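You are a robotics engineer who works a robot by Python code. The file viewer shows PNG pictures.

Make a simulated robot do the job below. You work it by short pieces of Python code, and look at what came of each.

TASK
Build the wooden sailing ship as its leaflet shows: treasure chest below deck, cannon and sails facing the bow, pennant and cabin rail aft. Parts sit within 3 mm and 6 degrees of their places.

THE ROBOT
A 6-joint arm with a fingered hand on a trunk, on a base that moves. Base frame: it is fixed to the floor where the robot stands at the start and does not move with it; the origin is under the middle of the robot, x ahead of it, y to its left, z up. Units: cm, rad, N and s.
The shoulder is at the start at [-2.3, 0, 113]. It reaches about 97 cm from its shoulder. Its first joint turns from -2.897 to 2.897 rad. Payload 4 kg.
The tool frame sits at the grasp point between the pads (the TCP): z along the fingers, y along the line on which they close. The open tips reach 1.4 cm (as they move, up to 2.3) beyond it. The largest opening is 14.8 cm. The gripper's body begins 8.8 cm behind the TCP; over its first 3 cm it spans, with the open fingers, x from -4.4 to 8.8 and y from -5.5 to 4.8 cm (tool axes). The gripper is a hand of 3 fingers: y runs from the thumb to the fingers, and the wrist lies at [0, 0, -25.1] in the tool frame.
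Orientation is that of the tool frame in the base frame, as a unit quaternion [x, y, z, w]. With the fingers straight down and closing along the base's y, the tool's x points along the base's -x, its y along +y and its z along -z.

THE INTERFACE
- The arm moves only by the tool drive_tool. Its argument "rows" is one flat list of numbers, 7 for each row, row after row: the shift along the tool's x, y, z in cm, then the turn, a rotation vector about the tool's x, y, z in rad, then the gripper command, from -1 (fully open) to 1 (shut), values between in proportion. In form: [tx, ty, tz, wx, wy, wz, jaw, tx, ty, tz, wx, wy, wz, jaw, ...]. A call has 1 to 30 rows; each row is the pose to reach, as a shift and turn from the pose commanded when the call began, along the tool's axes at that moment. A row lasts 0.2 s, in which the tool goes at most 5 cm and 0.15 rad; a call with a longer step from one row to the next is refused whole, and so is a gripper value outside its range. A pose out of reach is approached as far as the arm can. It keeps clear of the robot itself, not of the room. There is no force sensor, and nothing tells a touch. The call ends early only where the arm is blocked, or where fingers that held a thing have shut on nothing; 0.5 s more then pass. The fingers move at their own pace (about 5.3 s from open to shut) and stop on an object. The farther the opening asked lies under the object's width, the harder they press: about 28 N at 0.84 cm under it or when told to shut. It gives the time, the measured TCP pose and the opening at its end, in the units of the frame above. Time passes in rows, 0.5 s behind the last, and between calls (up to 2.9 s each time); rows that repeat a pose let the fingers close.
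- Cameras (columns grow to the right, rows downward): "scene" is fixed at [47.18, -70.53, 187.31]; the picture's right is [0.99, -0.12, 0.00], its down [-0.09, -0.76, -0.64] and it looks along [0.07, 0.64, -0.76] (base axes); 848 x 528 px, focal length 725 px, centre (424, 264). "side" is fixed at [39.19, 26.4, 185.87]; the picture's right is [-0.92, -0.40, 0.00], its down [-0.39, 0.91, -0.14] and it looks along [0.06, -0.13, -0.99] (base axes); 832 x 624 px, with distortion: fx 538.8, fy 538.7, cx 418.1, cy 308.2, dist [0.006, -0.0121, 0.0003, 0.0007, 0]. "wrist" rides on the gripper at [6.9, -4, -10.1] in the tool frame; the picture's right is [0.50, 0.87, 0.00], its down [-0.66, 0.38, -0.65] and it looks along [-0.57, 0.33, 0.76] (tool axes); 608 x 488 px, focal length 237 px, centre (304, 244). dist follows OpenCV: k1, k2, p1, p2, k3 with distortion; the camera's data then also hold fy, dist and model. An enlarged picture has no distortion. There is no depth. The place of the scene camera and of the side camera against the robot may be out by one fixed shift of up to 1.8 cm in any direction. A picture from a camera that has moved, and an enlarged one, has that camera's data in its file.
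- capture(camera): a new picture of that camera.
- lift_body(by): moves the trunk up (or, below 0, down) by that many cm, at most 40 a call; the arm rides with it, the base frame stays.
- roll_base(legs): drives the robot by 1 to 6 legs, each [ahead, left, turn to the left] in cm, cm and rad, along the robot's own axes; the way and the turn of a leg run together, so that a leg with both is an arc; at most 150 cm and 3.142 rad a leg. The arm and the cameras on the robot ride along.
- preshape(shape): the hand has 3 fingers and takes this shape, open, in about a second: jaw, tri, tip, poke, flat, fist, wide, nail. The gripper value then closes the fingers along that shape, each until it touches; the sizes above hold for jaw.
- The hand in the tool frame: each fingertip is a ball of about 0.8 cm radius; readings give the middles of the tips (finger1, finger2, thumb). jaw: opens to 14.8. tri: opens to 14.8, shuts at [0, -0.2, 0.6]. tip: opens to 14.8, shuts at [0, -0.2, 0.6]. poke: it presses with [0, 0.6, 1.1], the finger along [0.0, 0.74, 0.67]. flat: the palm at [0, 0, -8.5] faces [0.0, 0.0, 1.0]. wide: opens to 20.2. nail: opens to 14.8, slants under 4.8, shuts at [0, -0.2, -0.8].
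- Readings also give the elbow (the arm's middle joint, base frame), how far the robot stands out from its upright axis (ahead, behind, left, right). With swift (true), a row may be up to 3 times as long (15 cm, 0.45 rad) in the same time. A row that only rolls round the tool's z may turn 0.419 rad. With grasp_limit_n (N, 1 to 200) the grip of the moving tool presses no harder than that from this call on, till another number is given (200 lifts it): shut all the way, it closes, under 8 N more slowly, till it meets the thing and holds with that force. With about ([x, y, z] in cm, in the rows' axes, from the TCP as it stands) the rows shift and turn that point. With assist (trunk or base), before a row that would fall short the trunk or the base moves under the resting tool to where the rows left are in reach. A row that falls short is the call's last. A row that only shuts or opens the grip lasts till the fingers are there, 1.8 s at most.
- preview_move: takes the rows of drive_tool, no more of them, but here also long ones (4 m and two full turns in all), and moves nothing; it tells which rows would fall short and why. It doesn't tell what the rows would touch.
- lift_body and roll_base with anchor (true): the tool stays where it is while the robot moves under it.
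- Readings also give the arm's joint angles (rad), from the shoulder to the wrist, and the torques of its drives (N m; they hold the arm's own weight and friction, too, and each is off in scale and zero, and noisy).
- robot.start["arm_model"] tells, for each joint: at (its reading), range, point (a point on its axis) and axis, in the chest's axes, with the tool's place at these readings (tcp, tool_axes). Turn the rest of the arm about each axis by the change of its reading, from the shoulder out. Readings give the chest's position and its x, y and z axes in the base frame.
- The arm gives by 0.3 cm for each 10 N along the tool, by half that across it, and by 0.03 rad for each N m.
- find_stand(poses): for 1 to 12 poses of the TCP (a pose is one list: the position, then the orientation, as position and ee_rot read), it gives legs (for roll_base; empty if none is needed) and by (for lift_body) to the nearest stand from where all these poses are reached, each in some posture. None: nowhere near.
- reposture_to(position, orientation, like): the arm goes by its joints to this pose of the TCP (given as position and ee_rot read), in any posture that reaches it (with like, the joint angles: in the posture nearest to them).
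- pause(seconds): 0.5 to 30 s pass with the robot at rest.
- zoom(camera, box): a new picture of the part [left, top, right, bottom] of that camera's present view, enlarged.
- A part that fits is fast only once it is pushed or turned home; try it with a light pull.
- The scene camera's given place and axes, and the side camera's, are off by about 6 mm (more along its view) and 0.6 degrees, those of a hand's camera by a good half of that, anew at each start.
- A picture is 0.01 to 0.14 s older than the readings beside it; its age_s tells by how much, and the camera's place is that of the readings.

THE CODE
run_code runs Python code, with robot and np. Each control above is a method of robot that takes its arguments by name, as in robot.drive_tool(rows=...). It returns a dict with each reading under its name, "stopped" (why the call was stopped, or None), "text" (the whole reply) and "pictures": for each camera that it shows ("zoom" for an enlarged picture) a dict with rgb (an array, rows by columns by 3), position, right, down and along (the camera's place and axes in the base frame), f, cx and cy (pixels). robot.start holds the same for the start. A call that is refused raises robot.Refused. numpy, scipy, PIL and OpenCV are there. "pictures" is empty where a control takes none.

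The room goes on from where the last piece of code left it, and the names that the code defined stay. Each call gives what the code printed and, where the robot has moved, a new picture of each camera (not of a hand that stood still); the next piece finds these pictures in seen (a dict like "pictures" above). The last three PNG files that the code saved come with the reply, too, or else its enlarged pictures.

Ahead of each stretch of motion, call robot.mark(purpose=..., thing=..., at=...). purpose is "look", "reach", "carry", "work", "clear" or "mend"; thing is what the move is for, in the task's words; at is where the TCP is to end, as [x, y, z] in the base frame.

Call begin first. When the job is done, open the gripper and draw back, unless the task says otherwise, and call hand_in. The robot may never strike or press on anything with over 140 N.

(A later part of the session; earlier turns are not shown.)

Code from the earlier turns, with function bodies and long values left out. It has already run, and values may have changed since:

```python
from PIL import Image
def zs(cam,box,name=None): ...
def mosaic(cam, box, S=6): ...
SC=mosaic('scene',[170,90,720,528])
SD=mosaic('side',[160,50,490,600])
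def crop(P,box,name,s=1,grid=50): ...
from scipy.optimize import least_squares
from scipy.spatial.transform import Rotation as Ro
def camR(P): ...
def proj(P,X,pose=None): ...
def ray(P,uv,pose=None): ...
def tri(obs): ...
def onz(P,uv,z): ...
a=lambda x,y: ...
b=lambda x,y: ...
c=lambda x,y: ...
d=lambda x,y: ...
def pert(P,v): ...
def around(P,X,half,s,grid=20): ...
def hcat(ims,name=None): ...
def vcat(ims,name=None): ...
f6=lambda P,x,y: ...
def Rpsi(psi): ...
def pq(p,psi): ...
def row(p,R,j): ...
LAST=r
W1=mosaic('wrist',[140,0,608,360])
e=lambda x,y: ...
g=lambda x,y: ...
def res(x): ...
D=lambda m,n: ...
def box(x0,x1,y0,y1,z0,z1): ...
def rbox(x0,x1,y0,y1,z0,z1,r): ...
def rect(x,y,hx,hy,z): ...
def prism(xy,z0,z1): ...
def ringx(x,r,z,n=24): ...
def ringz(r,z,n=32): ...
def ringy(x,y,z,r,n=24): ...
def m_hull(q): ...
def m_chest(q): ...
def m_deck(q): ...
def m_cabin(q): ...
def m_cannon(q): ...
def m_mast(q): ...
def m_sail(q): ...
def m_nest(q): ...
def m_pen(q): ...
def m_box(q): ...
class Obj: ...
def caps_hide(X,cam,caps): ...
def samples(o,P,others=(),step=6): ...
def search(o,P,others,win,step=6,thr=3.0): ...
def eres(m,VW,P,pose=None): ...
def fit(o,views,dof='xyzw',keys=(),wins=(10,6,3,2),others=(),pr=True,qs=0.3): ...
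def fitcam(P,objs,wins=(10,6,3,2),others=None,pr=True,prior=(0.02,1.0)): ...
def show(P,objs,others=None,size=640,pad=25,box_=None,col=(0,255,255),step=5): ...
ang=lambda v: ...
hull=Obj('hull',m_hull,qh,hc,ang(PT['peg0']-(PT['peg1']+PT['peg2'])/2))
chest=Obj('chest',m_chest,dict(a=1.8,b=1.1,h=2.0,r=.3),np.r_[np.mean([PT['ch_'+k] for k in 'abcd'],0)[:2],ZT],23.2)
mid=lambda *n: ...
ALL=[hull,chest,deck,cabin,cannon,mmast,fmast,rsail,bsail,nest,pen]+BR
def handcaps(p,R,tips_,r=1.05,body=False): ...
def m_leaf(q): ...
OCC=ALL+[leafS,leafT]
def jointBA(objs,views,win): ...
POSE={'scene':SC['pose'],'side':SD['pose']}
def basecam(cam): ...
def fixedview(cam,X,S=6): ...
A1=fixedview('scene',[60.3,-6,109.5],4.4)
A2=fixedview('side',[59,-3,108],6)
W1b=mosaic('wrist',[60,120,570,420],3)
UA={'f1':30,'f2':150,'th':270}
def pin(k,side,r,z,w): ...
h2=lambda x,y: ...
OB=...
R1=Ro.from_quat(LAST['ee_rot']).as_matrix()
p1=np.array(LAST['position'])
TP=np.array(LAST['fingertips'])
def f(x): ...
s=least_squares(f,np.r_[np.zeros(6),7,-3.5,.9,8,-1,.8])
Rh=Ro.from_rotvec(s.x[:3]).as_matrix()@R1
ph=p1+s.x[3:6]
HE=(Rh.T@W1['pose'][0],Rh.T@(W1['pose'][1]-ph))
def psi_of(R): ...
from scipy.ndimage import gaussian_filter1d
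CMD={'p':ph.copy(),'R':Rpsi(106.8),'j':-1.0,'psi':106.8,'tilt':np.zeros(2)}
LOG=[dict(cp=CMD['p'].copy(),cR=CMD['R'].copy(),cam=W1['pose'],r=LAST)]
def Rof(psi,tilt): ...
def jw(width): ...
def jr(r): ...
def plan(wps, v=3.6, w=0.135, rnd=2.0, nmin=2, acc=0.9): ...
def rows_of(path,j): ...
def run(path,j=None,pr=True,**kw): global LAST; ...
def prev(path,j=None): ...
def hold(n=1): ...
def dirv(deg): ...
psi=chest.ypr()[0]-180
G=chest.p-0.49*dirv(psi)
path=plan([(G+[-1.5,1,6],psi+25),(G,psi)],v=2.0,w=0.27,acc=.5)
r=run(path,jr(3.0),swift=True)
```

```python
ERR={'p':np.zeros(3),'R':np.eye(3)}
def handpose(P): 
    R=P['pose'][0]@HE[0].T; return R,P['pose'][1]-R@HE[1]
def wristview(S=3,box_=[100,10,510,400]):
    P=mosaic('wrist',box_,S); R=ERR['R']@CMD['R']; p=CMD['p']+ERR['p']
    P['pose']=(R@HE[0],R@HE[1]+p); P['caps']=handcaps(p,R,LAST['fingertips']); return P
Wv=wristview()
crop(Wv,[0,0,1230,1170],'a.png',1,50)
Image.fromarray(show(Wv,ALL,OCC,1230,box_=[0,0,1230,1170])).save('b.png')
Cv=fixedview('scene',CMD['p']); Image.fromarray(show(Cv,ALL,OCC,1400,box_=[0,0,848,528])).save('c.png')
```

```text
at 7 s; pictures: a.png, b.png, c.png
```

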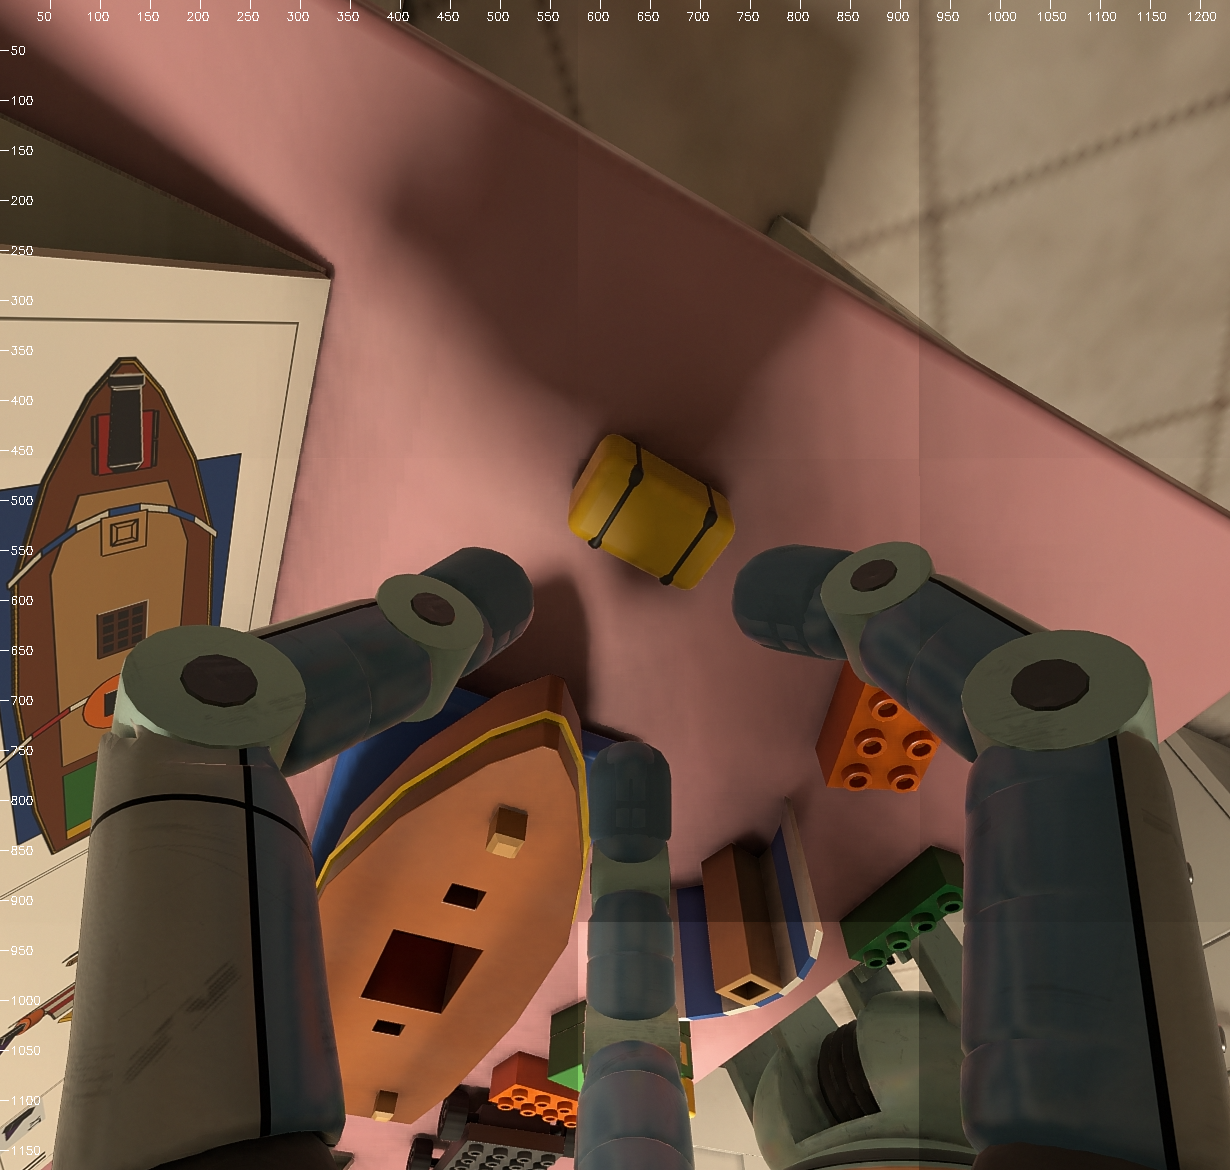

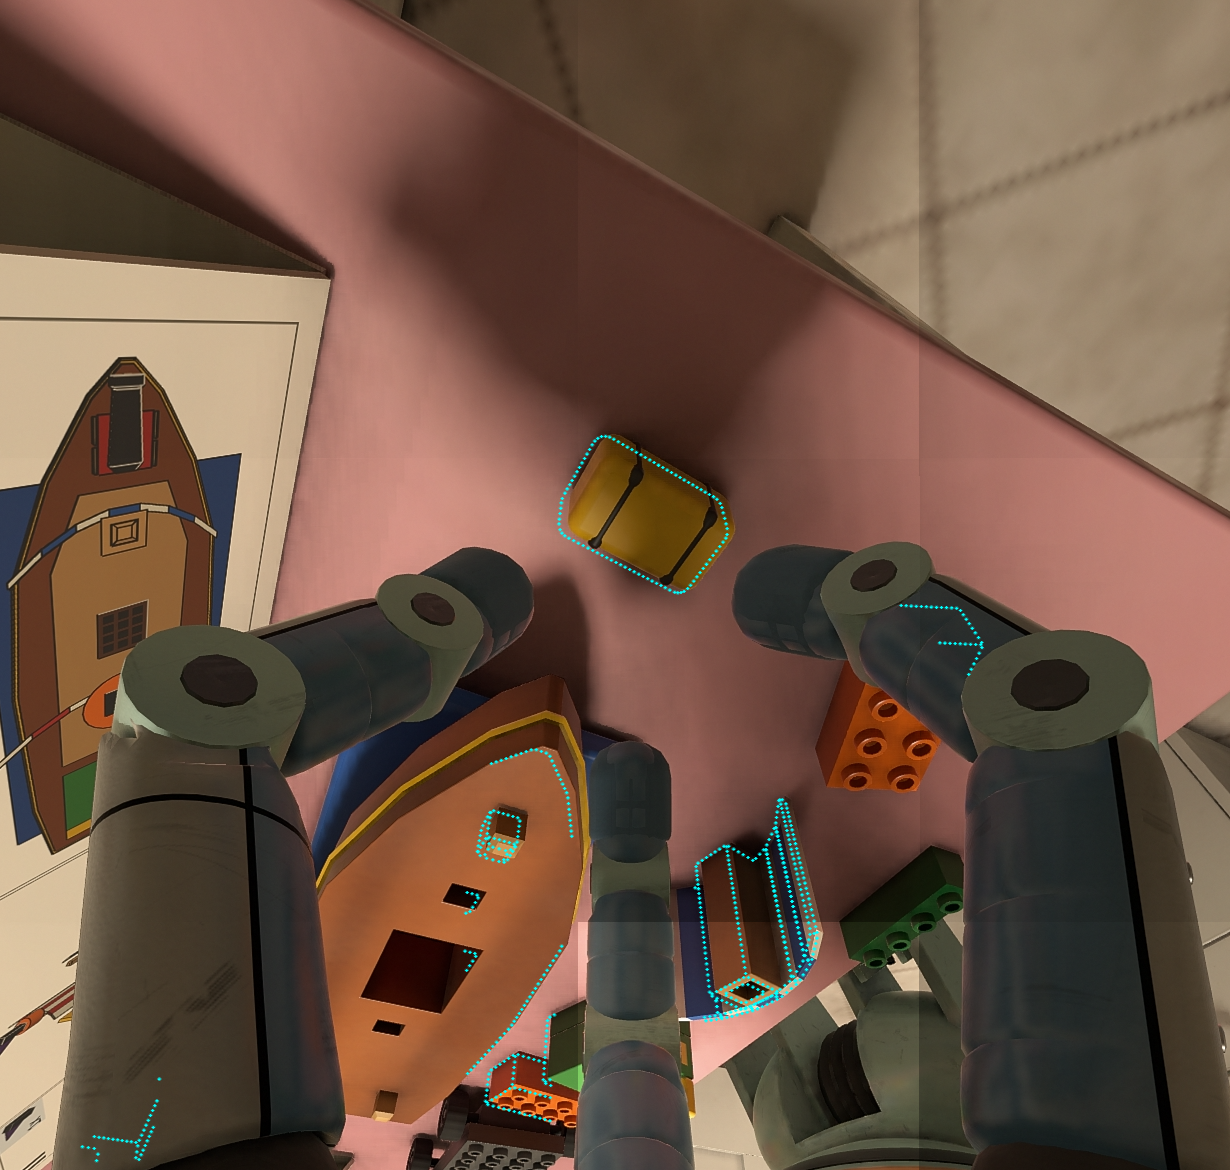

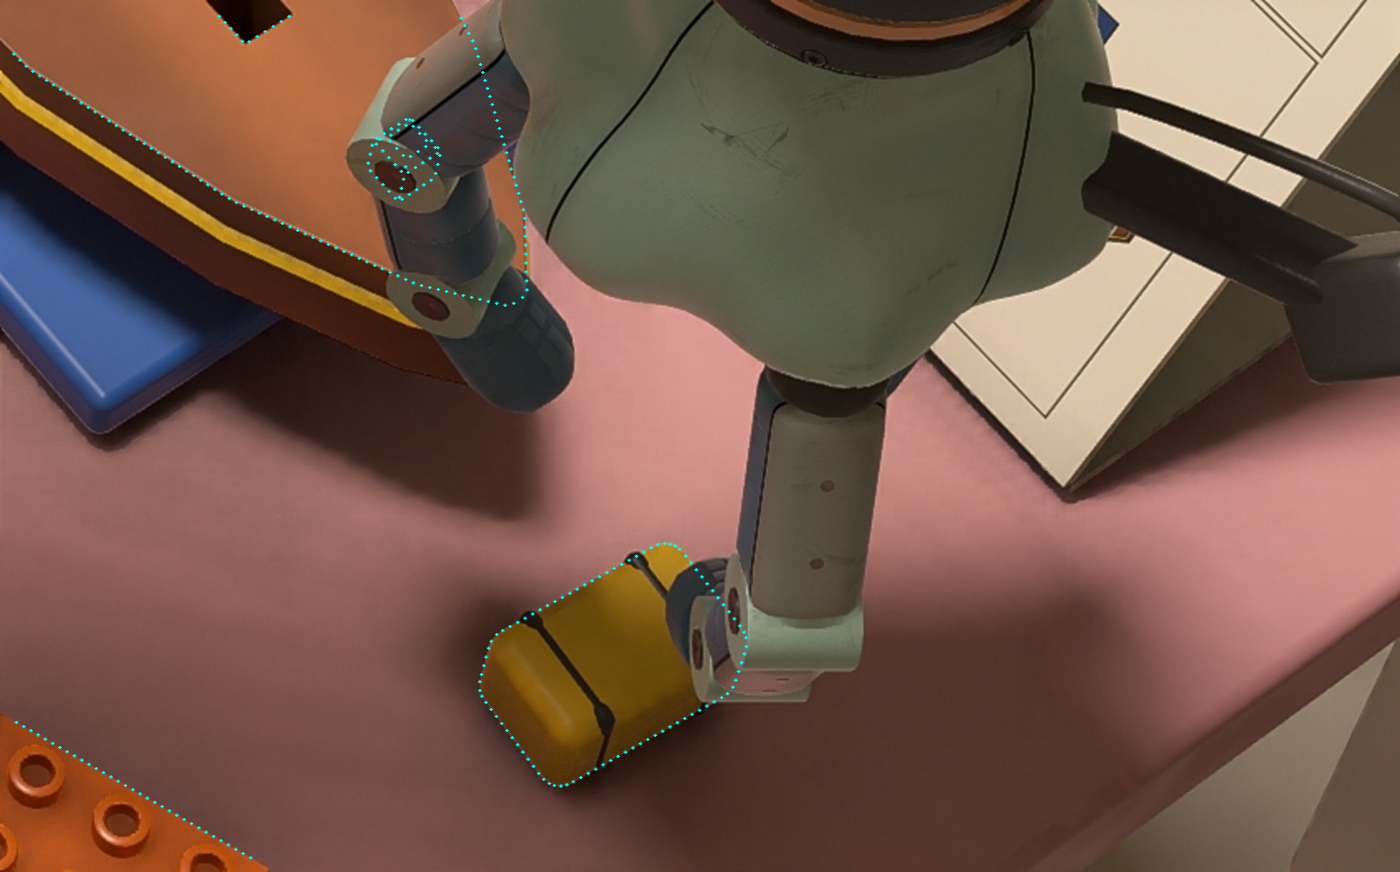

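```python
def pinpos(P,uv,k,side,w):
    o,d_=ray(P,uv,HE); t=np.radians(UA[k]); v=np.array([-np.sin(t),np.cos(t),0]); X=o+d_*(side*w-o@v)/(d_@v)
    return np.array([X@np.array([np.cos(t),np.sin(t),0]),X[2]])
print('open th',pinpos(W1b,(226,346),'th',1,.85),pinpos(W1b,(254,154),'th',1,.79),'f1',pinpos(W1b,(1320,348),'f1',-1,.85),pinpos(W1b,(1267,156.5),'f1',-1,.79))
print('r3 th',pinpos(Wv,(219,679),'th',1,.85),pinpos(Wv,(433,608),'th',1,.79),'f1',pinpos(Wv,(1050,683),'f1',-1,.85),pinpos(Wv,(873,574),'f1',-1,.79))
```

```text
open th [ 6.62 -4.74] [ 7.833 -1.593] f1 [ 6.636 -4.761] [ 7.796 -1.579]
r3 th [ 5.763 -4.258] [ 3.91  -1.414] f1 [ 5.531 -4.167] [ 4.48  -0.923]
at 7 s; pictures: none, as the robot has not moved
```

```python
def fingerchain(t):
    t=np.array(t,float); r=np.linalg.norm(t[:2]); u=np.r_[t[:2]/r,0]; ez=np.array([0,0,1.]); rs=[.8,3,8.2]
    j2=u*np.interp(r,rs,[4.3,5.65,6.63])+ez*np.interp(r,rs,[-3.85,-4.2,-4.75]); j3=u*np.interp(r,rs,[2.4,4.2,7.8])+ez*np.interp(r,rs,[-.9,-1.15,-1.58])
    return [t,j3,j2,u*3.7-8.8*ez]
def handcaps(p,R,tips_,body=False,gr=0):
    caps=[]
    for t in tips_:
        ch=fingerchain(t); rr=[.92,1.25,1.25,1.2]
        for i in range(3):
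            for s_ in np.linspace(0,1,8): caps.append((R@(ch[i]*(1-s_)+ch[i+1]*s_)+p,rr[i]*(1-s_)+rr[i+1]*s_+gr))
    caps.append((R@np.array([0,0,-13.2])+p,5.3))
    if body:
        for z,rr in((-11.5,5.4),(-17,4.5),(-21,5),(-25,6.5)): caps.append((R@np.array([0,0,z])+p,rr))
        caps.append((R@np.array([8.2,-4.9,-11.2])+p,2.0)); caps.append((R@np.array([5.5,-3.2,-12])+p,1.5))
    return caps
FIX=list(ALL)   # things whose place is known
def locate(P,objs=None,wins=(14,8,4,2),log=True):
    fitcam(P,objs or FIX,wins,OCC); R,p=handpose(P); P['caps']=handcaps(p,R,LAST['fingertips'])
    ERR['p']=p-CMD['p']; ERR['R']=R@CMD['R'].T
    if log: LOG.append(dict(cp=CMD['p'].copy(),cR=CMD['R'].copy(),cam=P['pose'],r=LAST))
    print('hand',p,'psi',round(psi_of(R),2),'err',ERR['p'],np.degrees(Ro.from_matrix(ERR['R']).as_rotvec())); return R,p
Wv['caps']=handcaps(CMD['p'],CMD['R'],LAST['fingertips'])
R,p=locate(Wv)
Image.fromarray(show(Wv,ALL,OCC,1230,box_=[200,350,1050,1170])).save('b.png')
print('chest in tool',R.T@(chest.p-p))
```

```text
cam [ 0.215 -0.001  0.033] [0.112 0.132 0.058] 781 783 0.17
hand [ 78.591 -16.712  83.575] psi -157.01 err [0.109 0.166 0.075] [ 0.215 -0.001  0.033]
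chest in tool [0.139 0.668 8.379]
at 7 s; pictures: b.png
```

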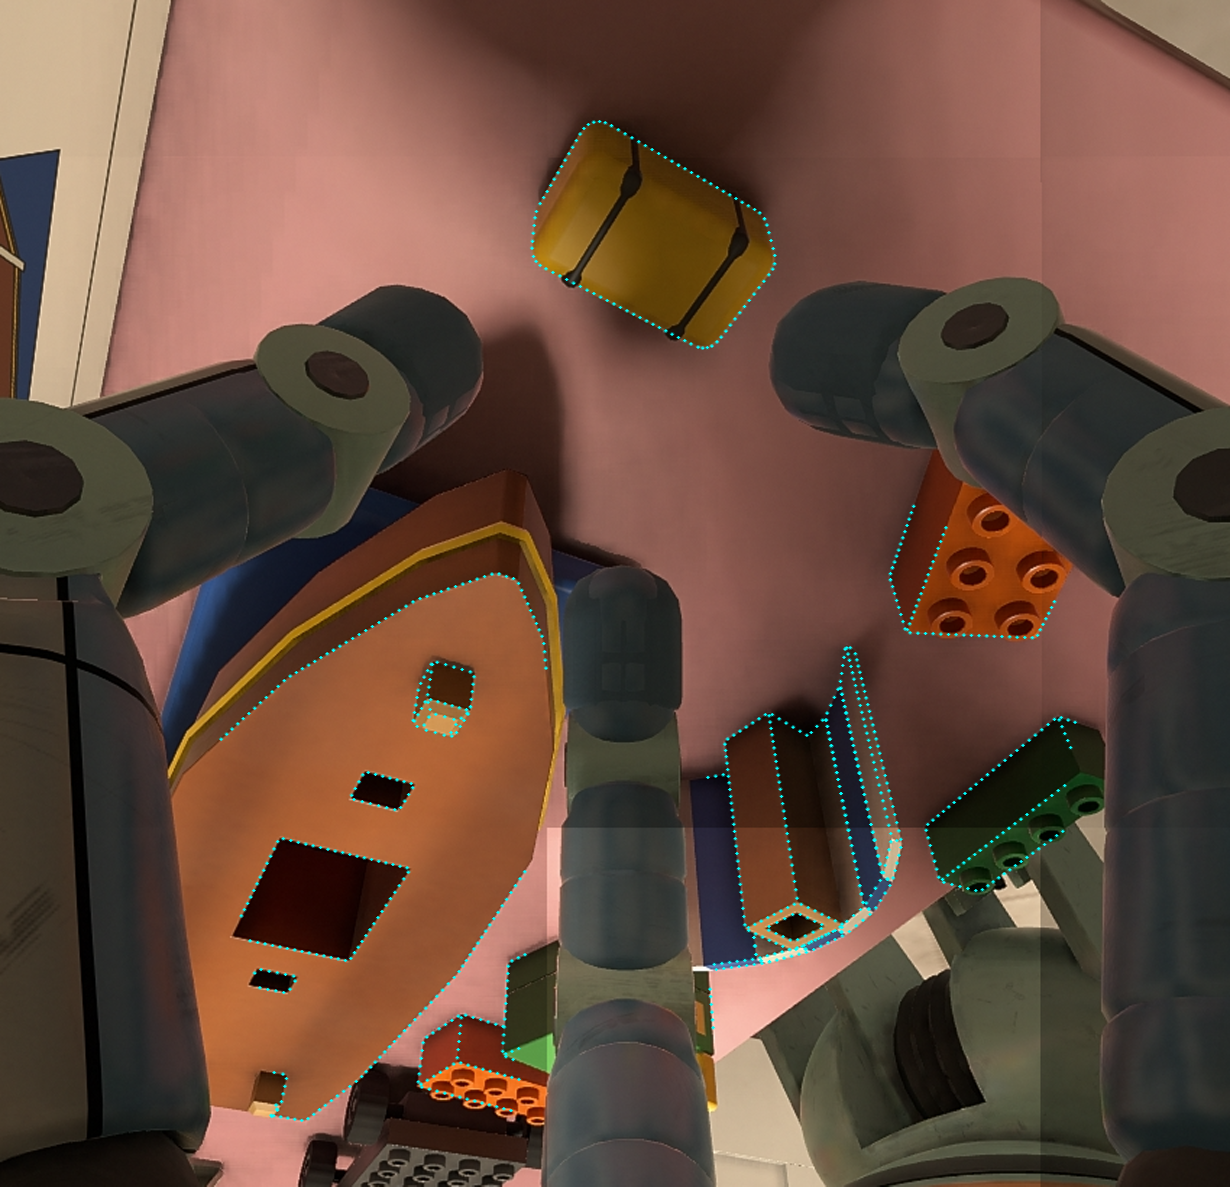

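```python
def mark(purpose,thing,at): robot.mark(purpose=purpose,thing=thing,at=[round(float(v),1) for v in at])
G=chest.p-0.49*dirv(psi); G[2]=77.12
T=G-ERR['p']
mark('reach','treasure chest',T)
run(plan([(T+[0,0,4.0],psi),(T,psi)],v=1.5,acc=.5,rnd=.8))
Wv=wristview(); R,p=locate(Wv); print('chest in tool',R.T@(chest.p-p))
Image.fromarray(show(Wv,ALL,OCC,1100,box_=[200,350,1050,1170])).save('b.png')
```

```text
8 rows t 8.8 cmd [ 78.373 -17.044  77.045] read [78.63, -16.86, 76.84] w 4.38 [[2.61, 1.45, 0.52], [-2.57, 1.42, 0.64], [-0.04, -3.05, 0.64]] q [0.634, 1.094, 0.0, 1.14, 0.103, 0.812, 2.33] tq [2.25, -28.86, 0.61, -3.9, -0.06, -0.08, -0.13]
cam [ 0.003 -0.027  0.141] [ 0.13  -0.046 -0.083] 594 604 0.16
hand [ 78.605 -16.941  77.034] psi -156.87 err [ 0.232  0.104 -0.011] [ 0.218 -0.028  0.173]
chest in tool [-0.101  0.582  1.838]
at 9 s; pictures: scene, wrist, side, b.png
```

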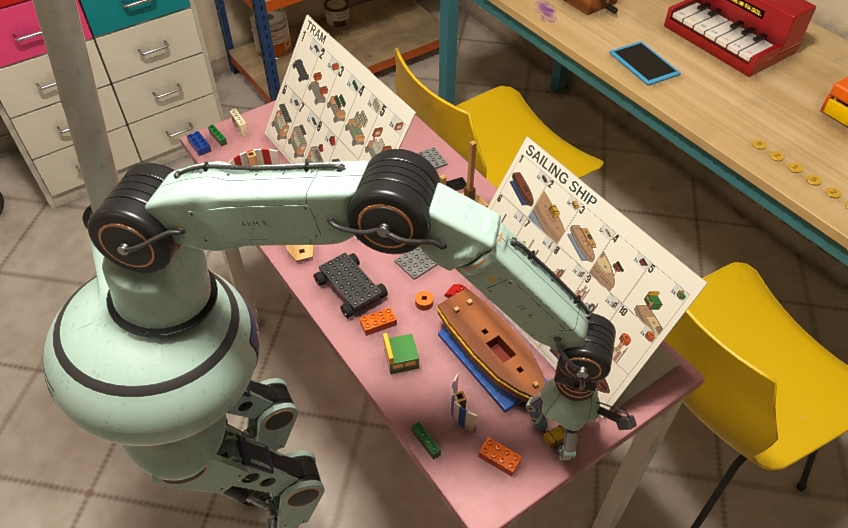

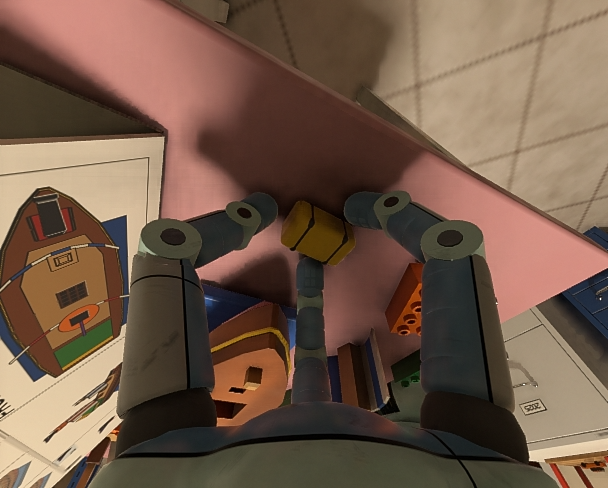

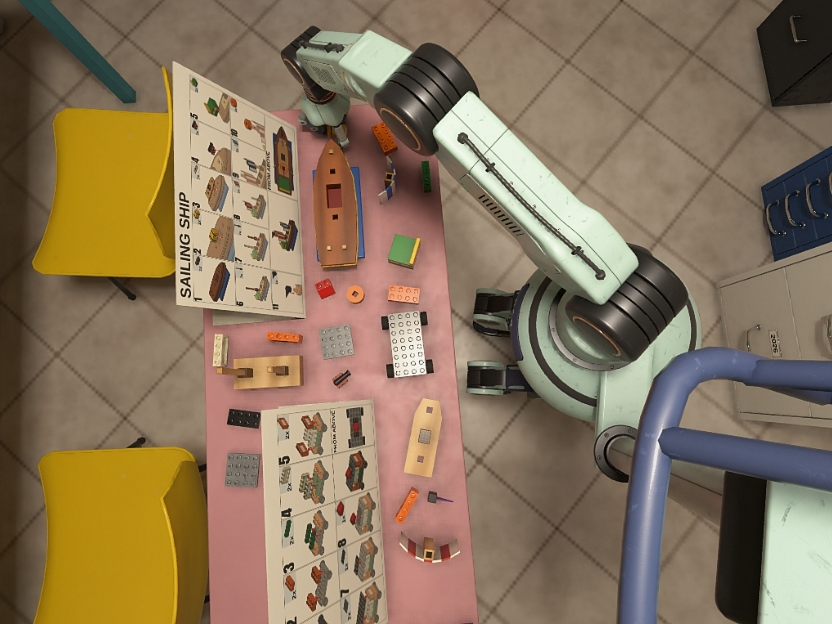

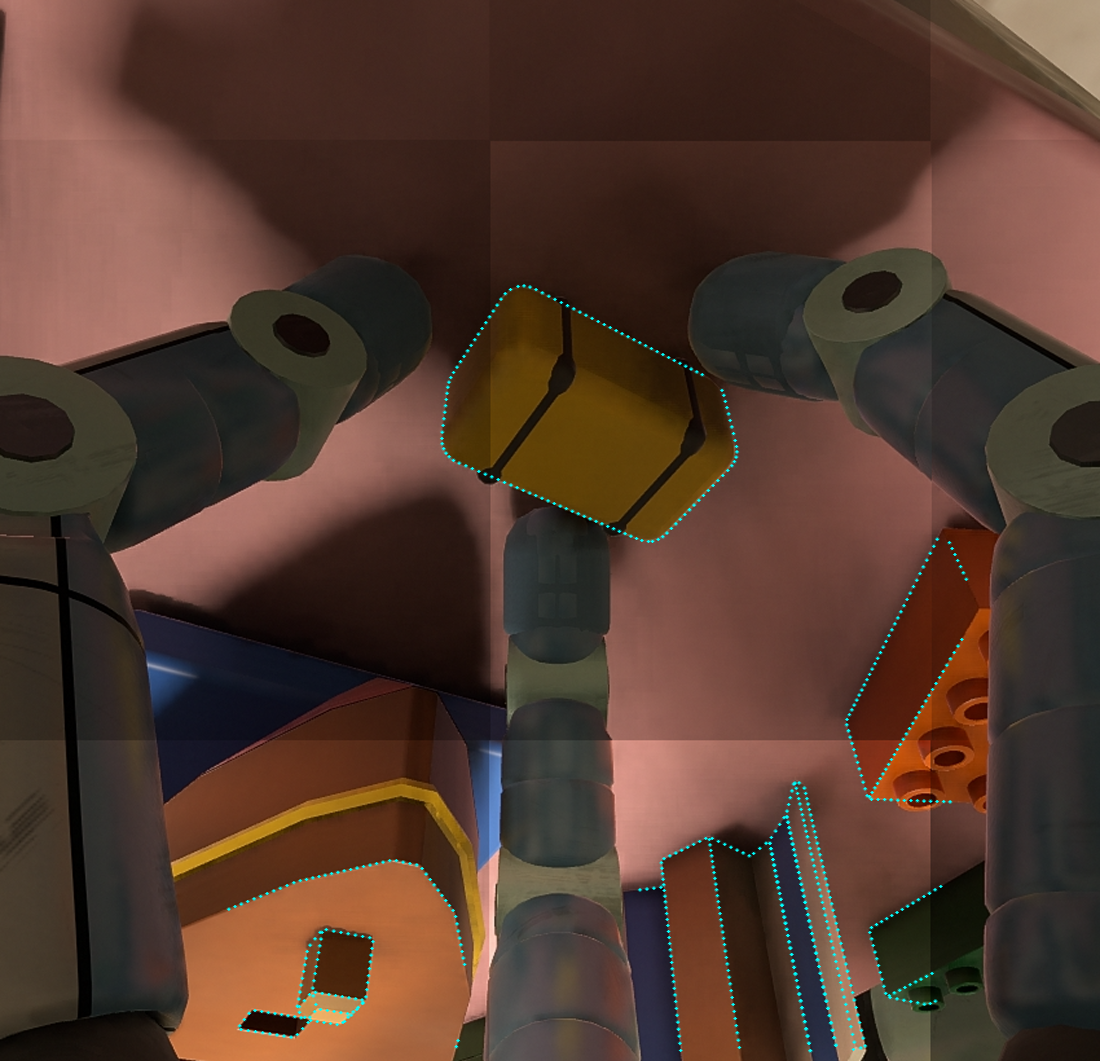

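```python
r=run(hold(1),1.0,grasp_limit_n=7); print(r['text'])
FIX.remove(chest)
Wv=wristview(); R,p=locate(Wv)
fit(chest,[Wv],'xyw',wins=(14,8,4,2),others=OCC); print('chest in tool',R.T@(chest.p-p))
Image.fromarray(show(Wv,ALL,OCC,1100,box_=[350,450,950,900])).save('b.png')
```

```text
1 rows t 10.3 cmd [ 78.373 -17.044  77.045] read [78.62, -16.86, 76.87] w 2.65 [[1.66, 0.86, 0.56], [-1.85, 0.76, 0.47], [-0.06, -1.65, 0.37]] q [0.634, 1.093, 0.0, 1.141, 0.103, 0.81, 2.33] tq [2.1, -28.7, 0.63, -3.5, -0.01, -0.07, -0.06]
clock: 10.3
position: [78.62, -16.86, 76.87]
ee_rot: [0.835, -0.55, -0.002, 0.001]
width: 2.65
shape: jaw
fingertips: [[1.66, 0.86, 0.56], [-1.85, 0.76, 0.47], [-0.06, -1.65, 0.37]]
joint angles: [0.634, 1.093, 0.0, 1.141, 0.103, 0.81, 2.33]
joint torques: [2.1, -28.7, 0.63, -3.5, -0.01, -0.07, -0.06]
elbow: [53.25, -6.4, 123.0]
joints allow a turn about the tool's z of: [0.698, -5.236]
trunk travel left (down, up): [-27.9, 3.8]
robot x, y, heading: [21.32, 5.46, 0.297]
stands out: [55.5, 27.5, 33.7, 47.2]
chest position: [15.92, 4.01, 113.31]
chest axes: [[0.9492, 0.2877, -0.1275], [-0.2901, 0.957, 0.0], [0.122, 0.037, 0.9918]]
cam [ 0.043 -0.041 -0.025] [-0.002 -0.037  0.036] 458 470 0.14
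hand [ 78.612 -16.967  77.068] psi -156.89 err [0.239 0.078 0.023] [ 0.261 -0.069  0.148]
chest [ 78.151 -16.921  75.195] [24.14  0.    0.  ] {} [(31, 54, 0.2)]
chest in tool [-0.216  0.411  1.873]
at 10 s; pictures: scene, wrist, side, b.png
```

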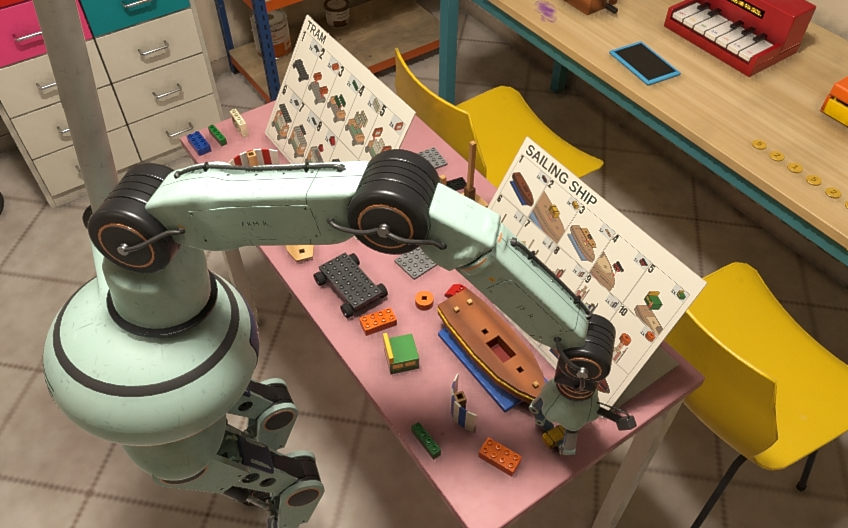

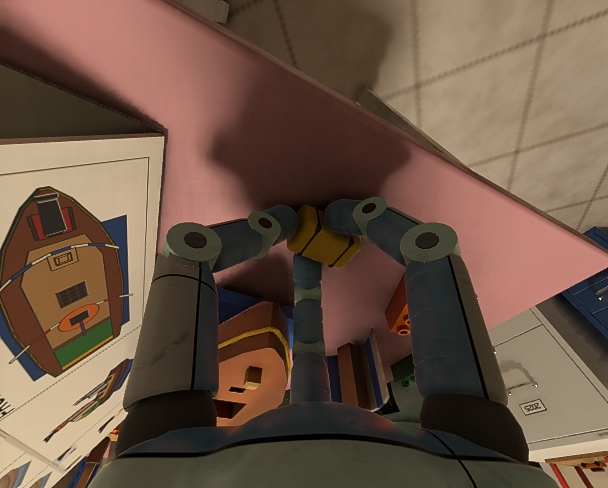

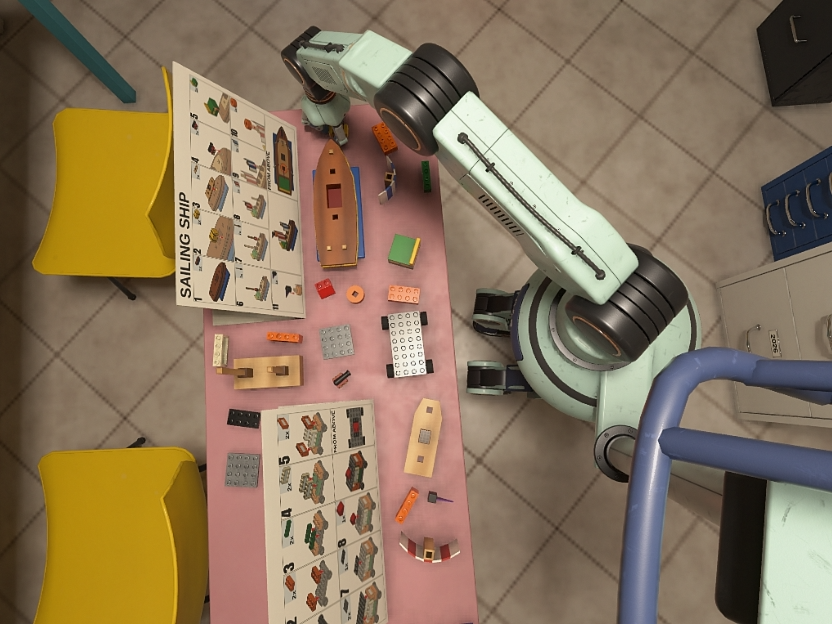

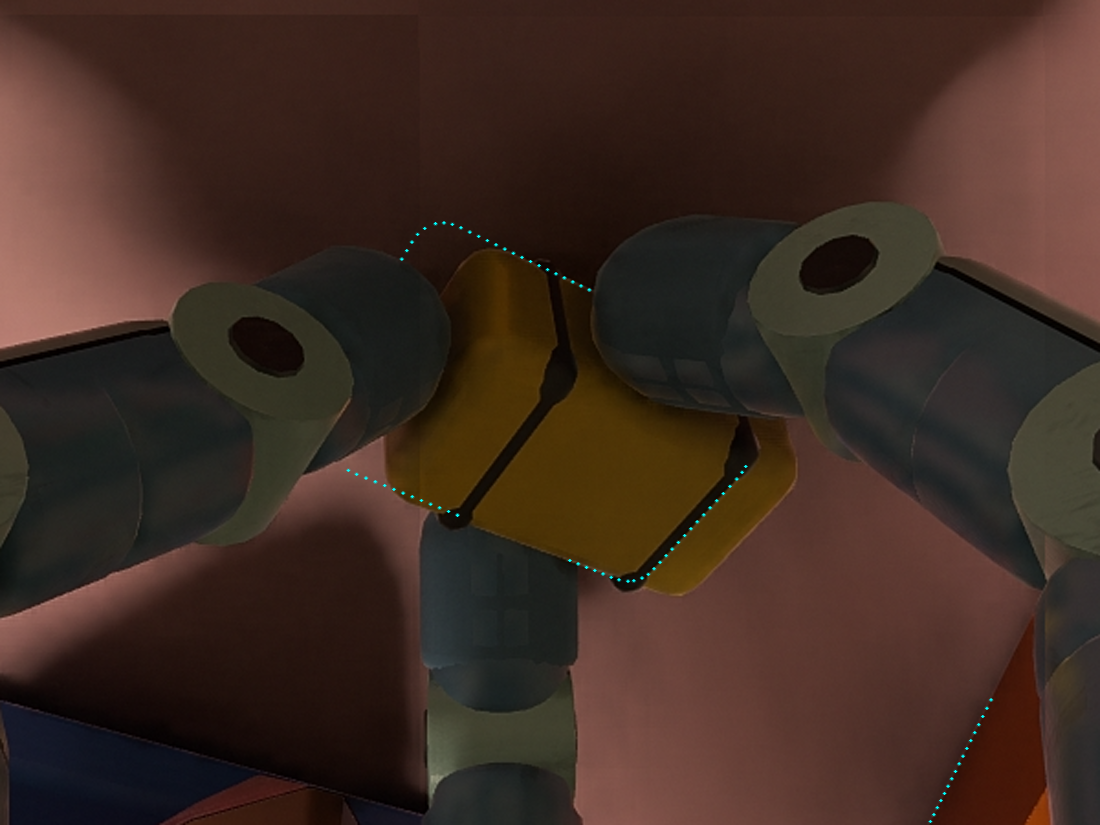

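```python
def fview(cam,X,R,p,S=6):
    P=fixedview(cam,X,S); P['caps']=handcaps(p,R,LAST['fingertips'],True); return P
chest.p+=R[:,1]*0.6
Cv=fview('scene',chest.p,R,p)
fit(chest,[Wv,Cv],'xyw',wins=(10,6,4,2),others=OCC); print('chest in tool',R.T@(chest.p-p))
fit(chest,[Wv,Cv],'xyzuvw',wins=(4,2),others=OCC); print('chest in tool',R.T@(chest.p-p))
hcat([show(Wv,[chest],OCC,800,80),show(Cv,[chest],OCC,800,80)],'b.png');
```

```text
chest [ 77.645 -17.18   75.193] [25.5  0.   0. ] {} [(47, 54, 0.58), (27, 34, 0.63)]
chest in tool [-0.176  0.978  1.873]
chest [ 77.761 -17.18   75.303] [23.22 -4.66  0.59] {} [(53, 58, 0.37), (33, 35, 0.25)]
chest in tool [-0.131  0.871  1.763]
at 10 s; pictures: b.png
```

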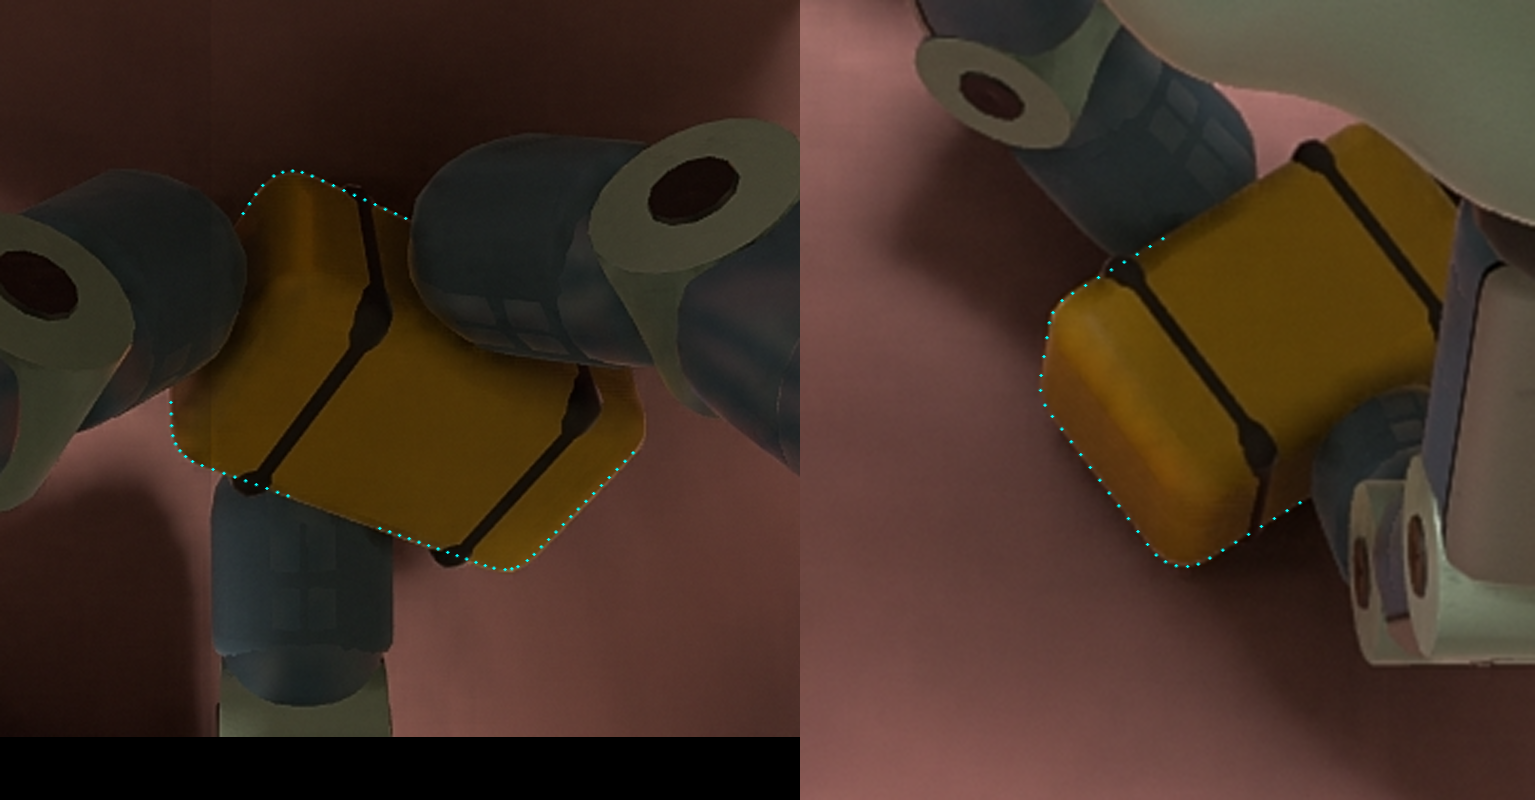

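```python
HELD={}
def setheld(o,R,p): HELD.update(o=o,R=R.T@o.R,p=R.T@(o.p-p)); print('in hand',HELD['p'],np.round(Ro.from_matrix(Rpsi(0)@HELD['R']).as_euler('ZYX',degrees=True),2))
def decomp(R,near):
    z=R[:,2]; ax=np.cross([0,0,-1.],z); s_=np.linalg.norm(ax); rv=ax/s_*np.arcsin(s_) if s_>1e-9 else np.zeros(3)
    ps=psi_of(Ro.from_rotvec(-rv).as_matrix()@R); return ps+360*np.round((near-ps)/360),rv[:2]
def cmd_for_hand(Rw,pw,near=None):
    ps,tl=decomp(ERR['R'].T@Rw,CMD['psi'] if near is None else near); return (pw-ERR['p'],ps,tl)
def cmd_for_obj(Rt_,pt_,near=None):
    Rw=Rt_@HELD['R'].T; return cmd_for_hand(Rw,pt_-Rw@HELD['p'],near)
def Rz(d_): return Ro.from_euler('z',d_,degrees=True).as_matrix()
def up(w,dz): return (w[0]+[0,0,dz],)+tuple(w[1:])
def here(): return (CMD['p'].copy(),CMD['psi'],CMD['tilt'].copy())
def look(cams=('scene',),wins=(10,6,3,2),objs=None,size=800,pad=90,at=None,dof='xyzuvw',also=()):
    global Wv,FV,R,p
    o=HELD.get('o'); Wv=wristview(); R,p=handpose(Wv)
    if o: o.R=R@HELD['R']; o.p=R@HELD['p']+p
    R,p=locate(Wv,objs)
    if o: o.R=R@HELD['R']; o.p=R@HELD['p']+p
    FV=[fview(c_,at if at is not None else (o.w(o.V.mean(0)) if o else p),R,p) for c_ in cams]
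    if o: fit(o,[Wv]+FV,dof,wins=wins,others=OCC); setheld(o,R,p); print('on hull',hull.loc(o.p),np.round(Ro.from_matrix(hull.R.T@o.R).as_euler('ZYX',degrees=True),2))
    hcat([show(Wv,ALL,OCC,size+100,box_=[150,150,1100,1100])]+[show(P,ALL,OCC,size+200,box_=[0,0,848,624]) for P in FV],'b.png')
setheld(chest,R,p)
tg=cmd_for_obj(hull.R@Rz(180),hull.w([0,0,1.0]),-62); print(tg)
h0=here()
path=plan([(h0[0]+[0.1,-.8,7],h0[1],h0[2]),(h0[0]+[-1,1,10.5],h0[1]+15,h0[2]),up(tg,3),tg],v=2.2,acc=.5,rnd=1.2); prev(path)
mark('carry','treasure chest',tg[0]); run(path); look()
```

```text
in hand [-0.131  0.871  1.763] [-179.87   -4.49    0.38]
(array([70.36 , -1.263, 84.029]), np.float64(-62.27820576787022), array([-0.071, -0.041]))
22 every row is in reach
fingertips at the last pose, as now bent (base frame): [[72.4, -1.1, 83.4], [69.3, -2.7, 83.4], [69.7, 0.3, 83.3]]
22 rows t 15.1 cmd [70.36  -1.263 84.029] read [70.6, -1.05, 83.88] w 2.41 [[1.68, 0.66, 0.51], [-1.85, 0.76, 0.47], [0.01, -1.44, 0.26]] q [0.377, 0.682, 0.0, 1.789, -0.038, 0.503, 1.044] tq [1.21, -23.2, 0.44, -2.95, -0.03, -0.15, -0.1]
cam [ 0.195  0.2   -0.472] [0.021 0.05  0.051] 1001 1028 0.31
hand [70.52  -1.071 84.089] psi -62.62 err [0.16  0.193 0.06 ] [ 0.456  0.13  -0.324]
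chest [70.781 -2.366 82.219] [113.17   7.34   7.38] {} [(24, 51, 0.58), (21, 36, 0.07)]
in hand [-0.374  1.129  1.957] [175.84   3.15   8.  ]
on hull [ 0.122 -0.272  0.857] [175.17   7.34   7.38]
at 15 s; pictures: scene, wrist, side, b.png
```

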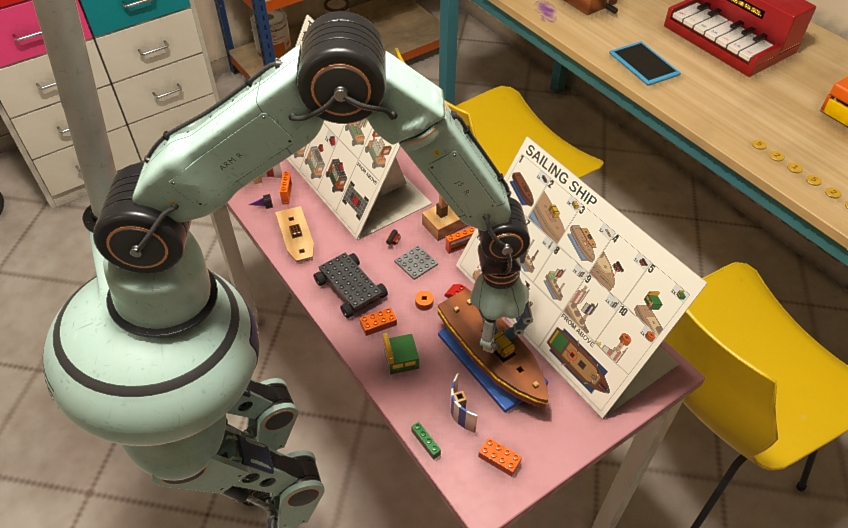

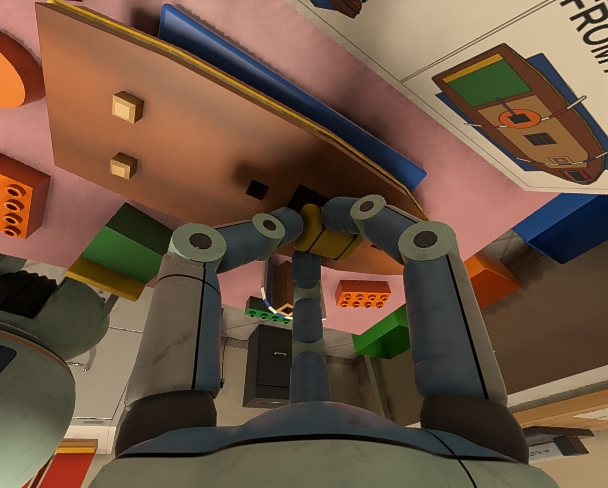

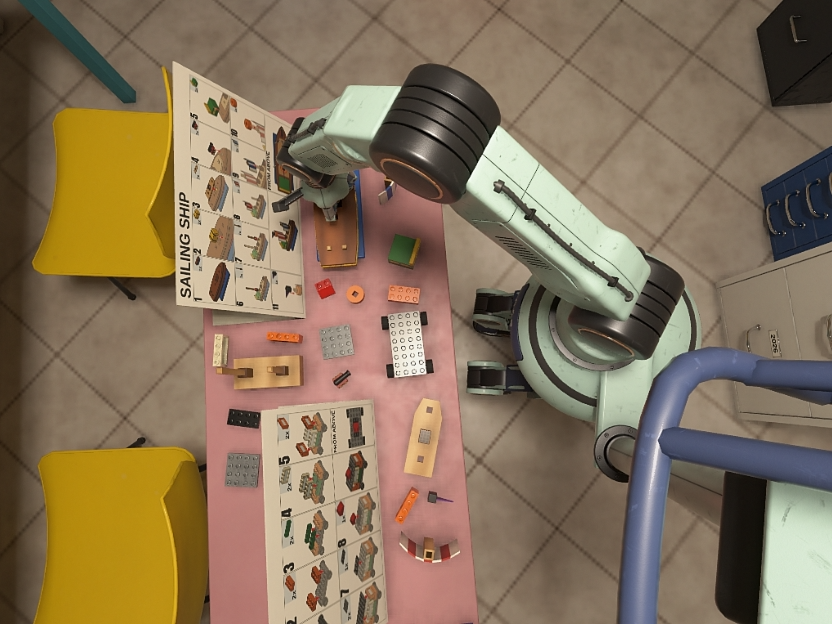

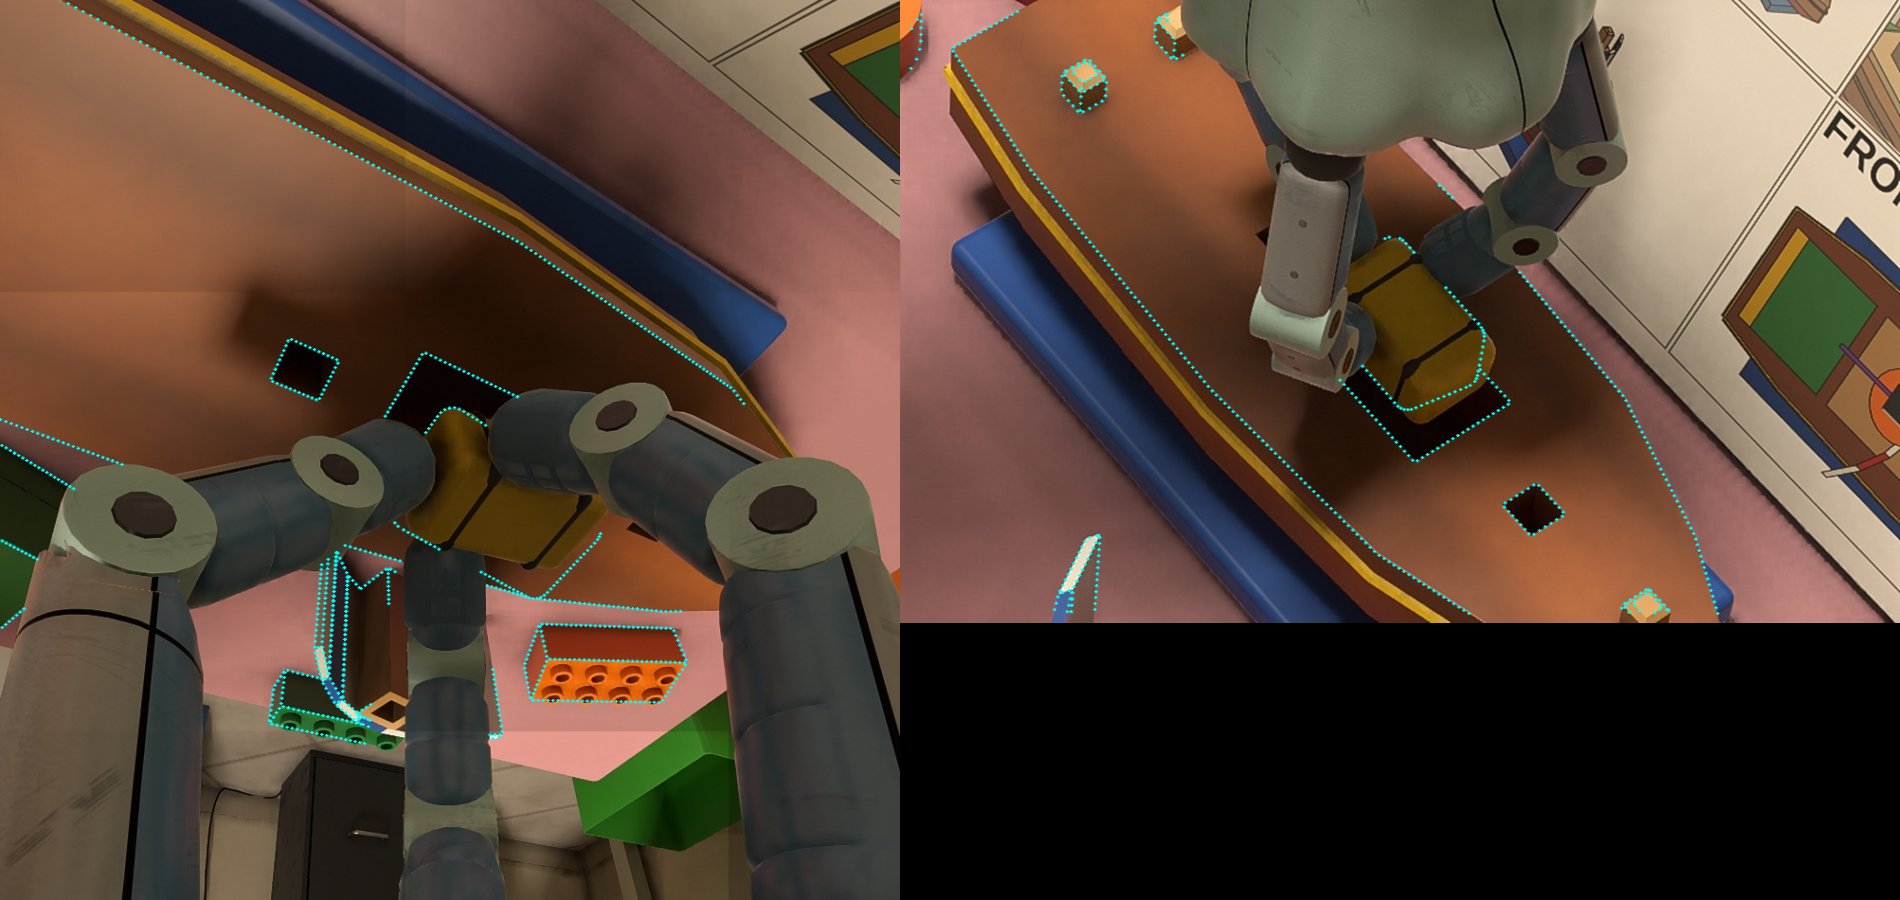

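```python
def bright(im,g_=0.6): return (255*(im/255.)**g_).astype(np.uint8)
hcat([bright(crop(Wv,[540,540,840,800],None,3,20)),bright(crop(FV[0],[340,170,540,390],None,4,20))],'a.png');
```

```text
at 15 s; pictures: a.png
```

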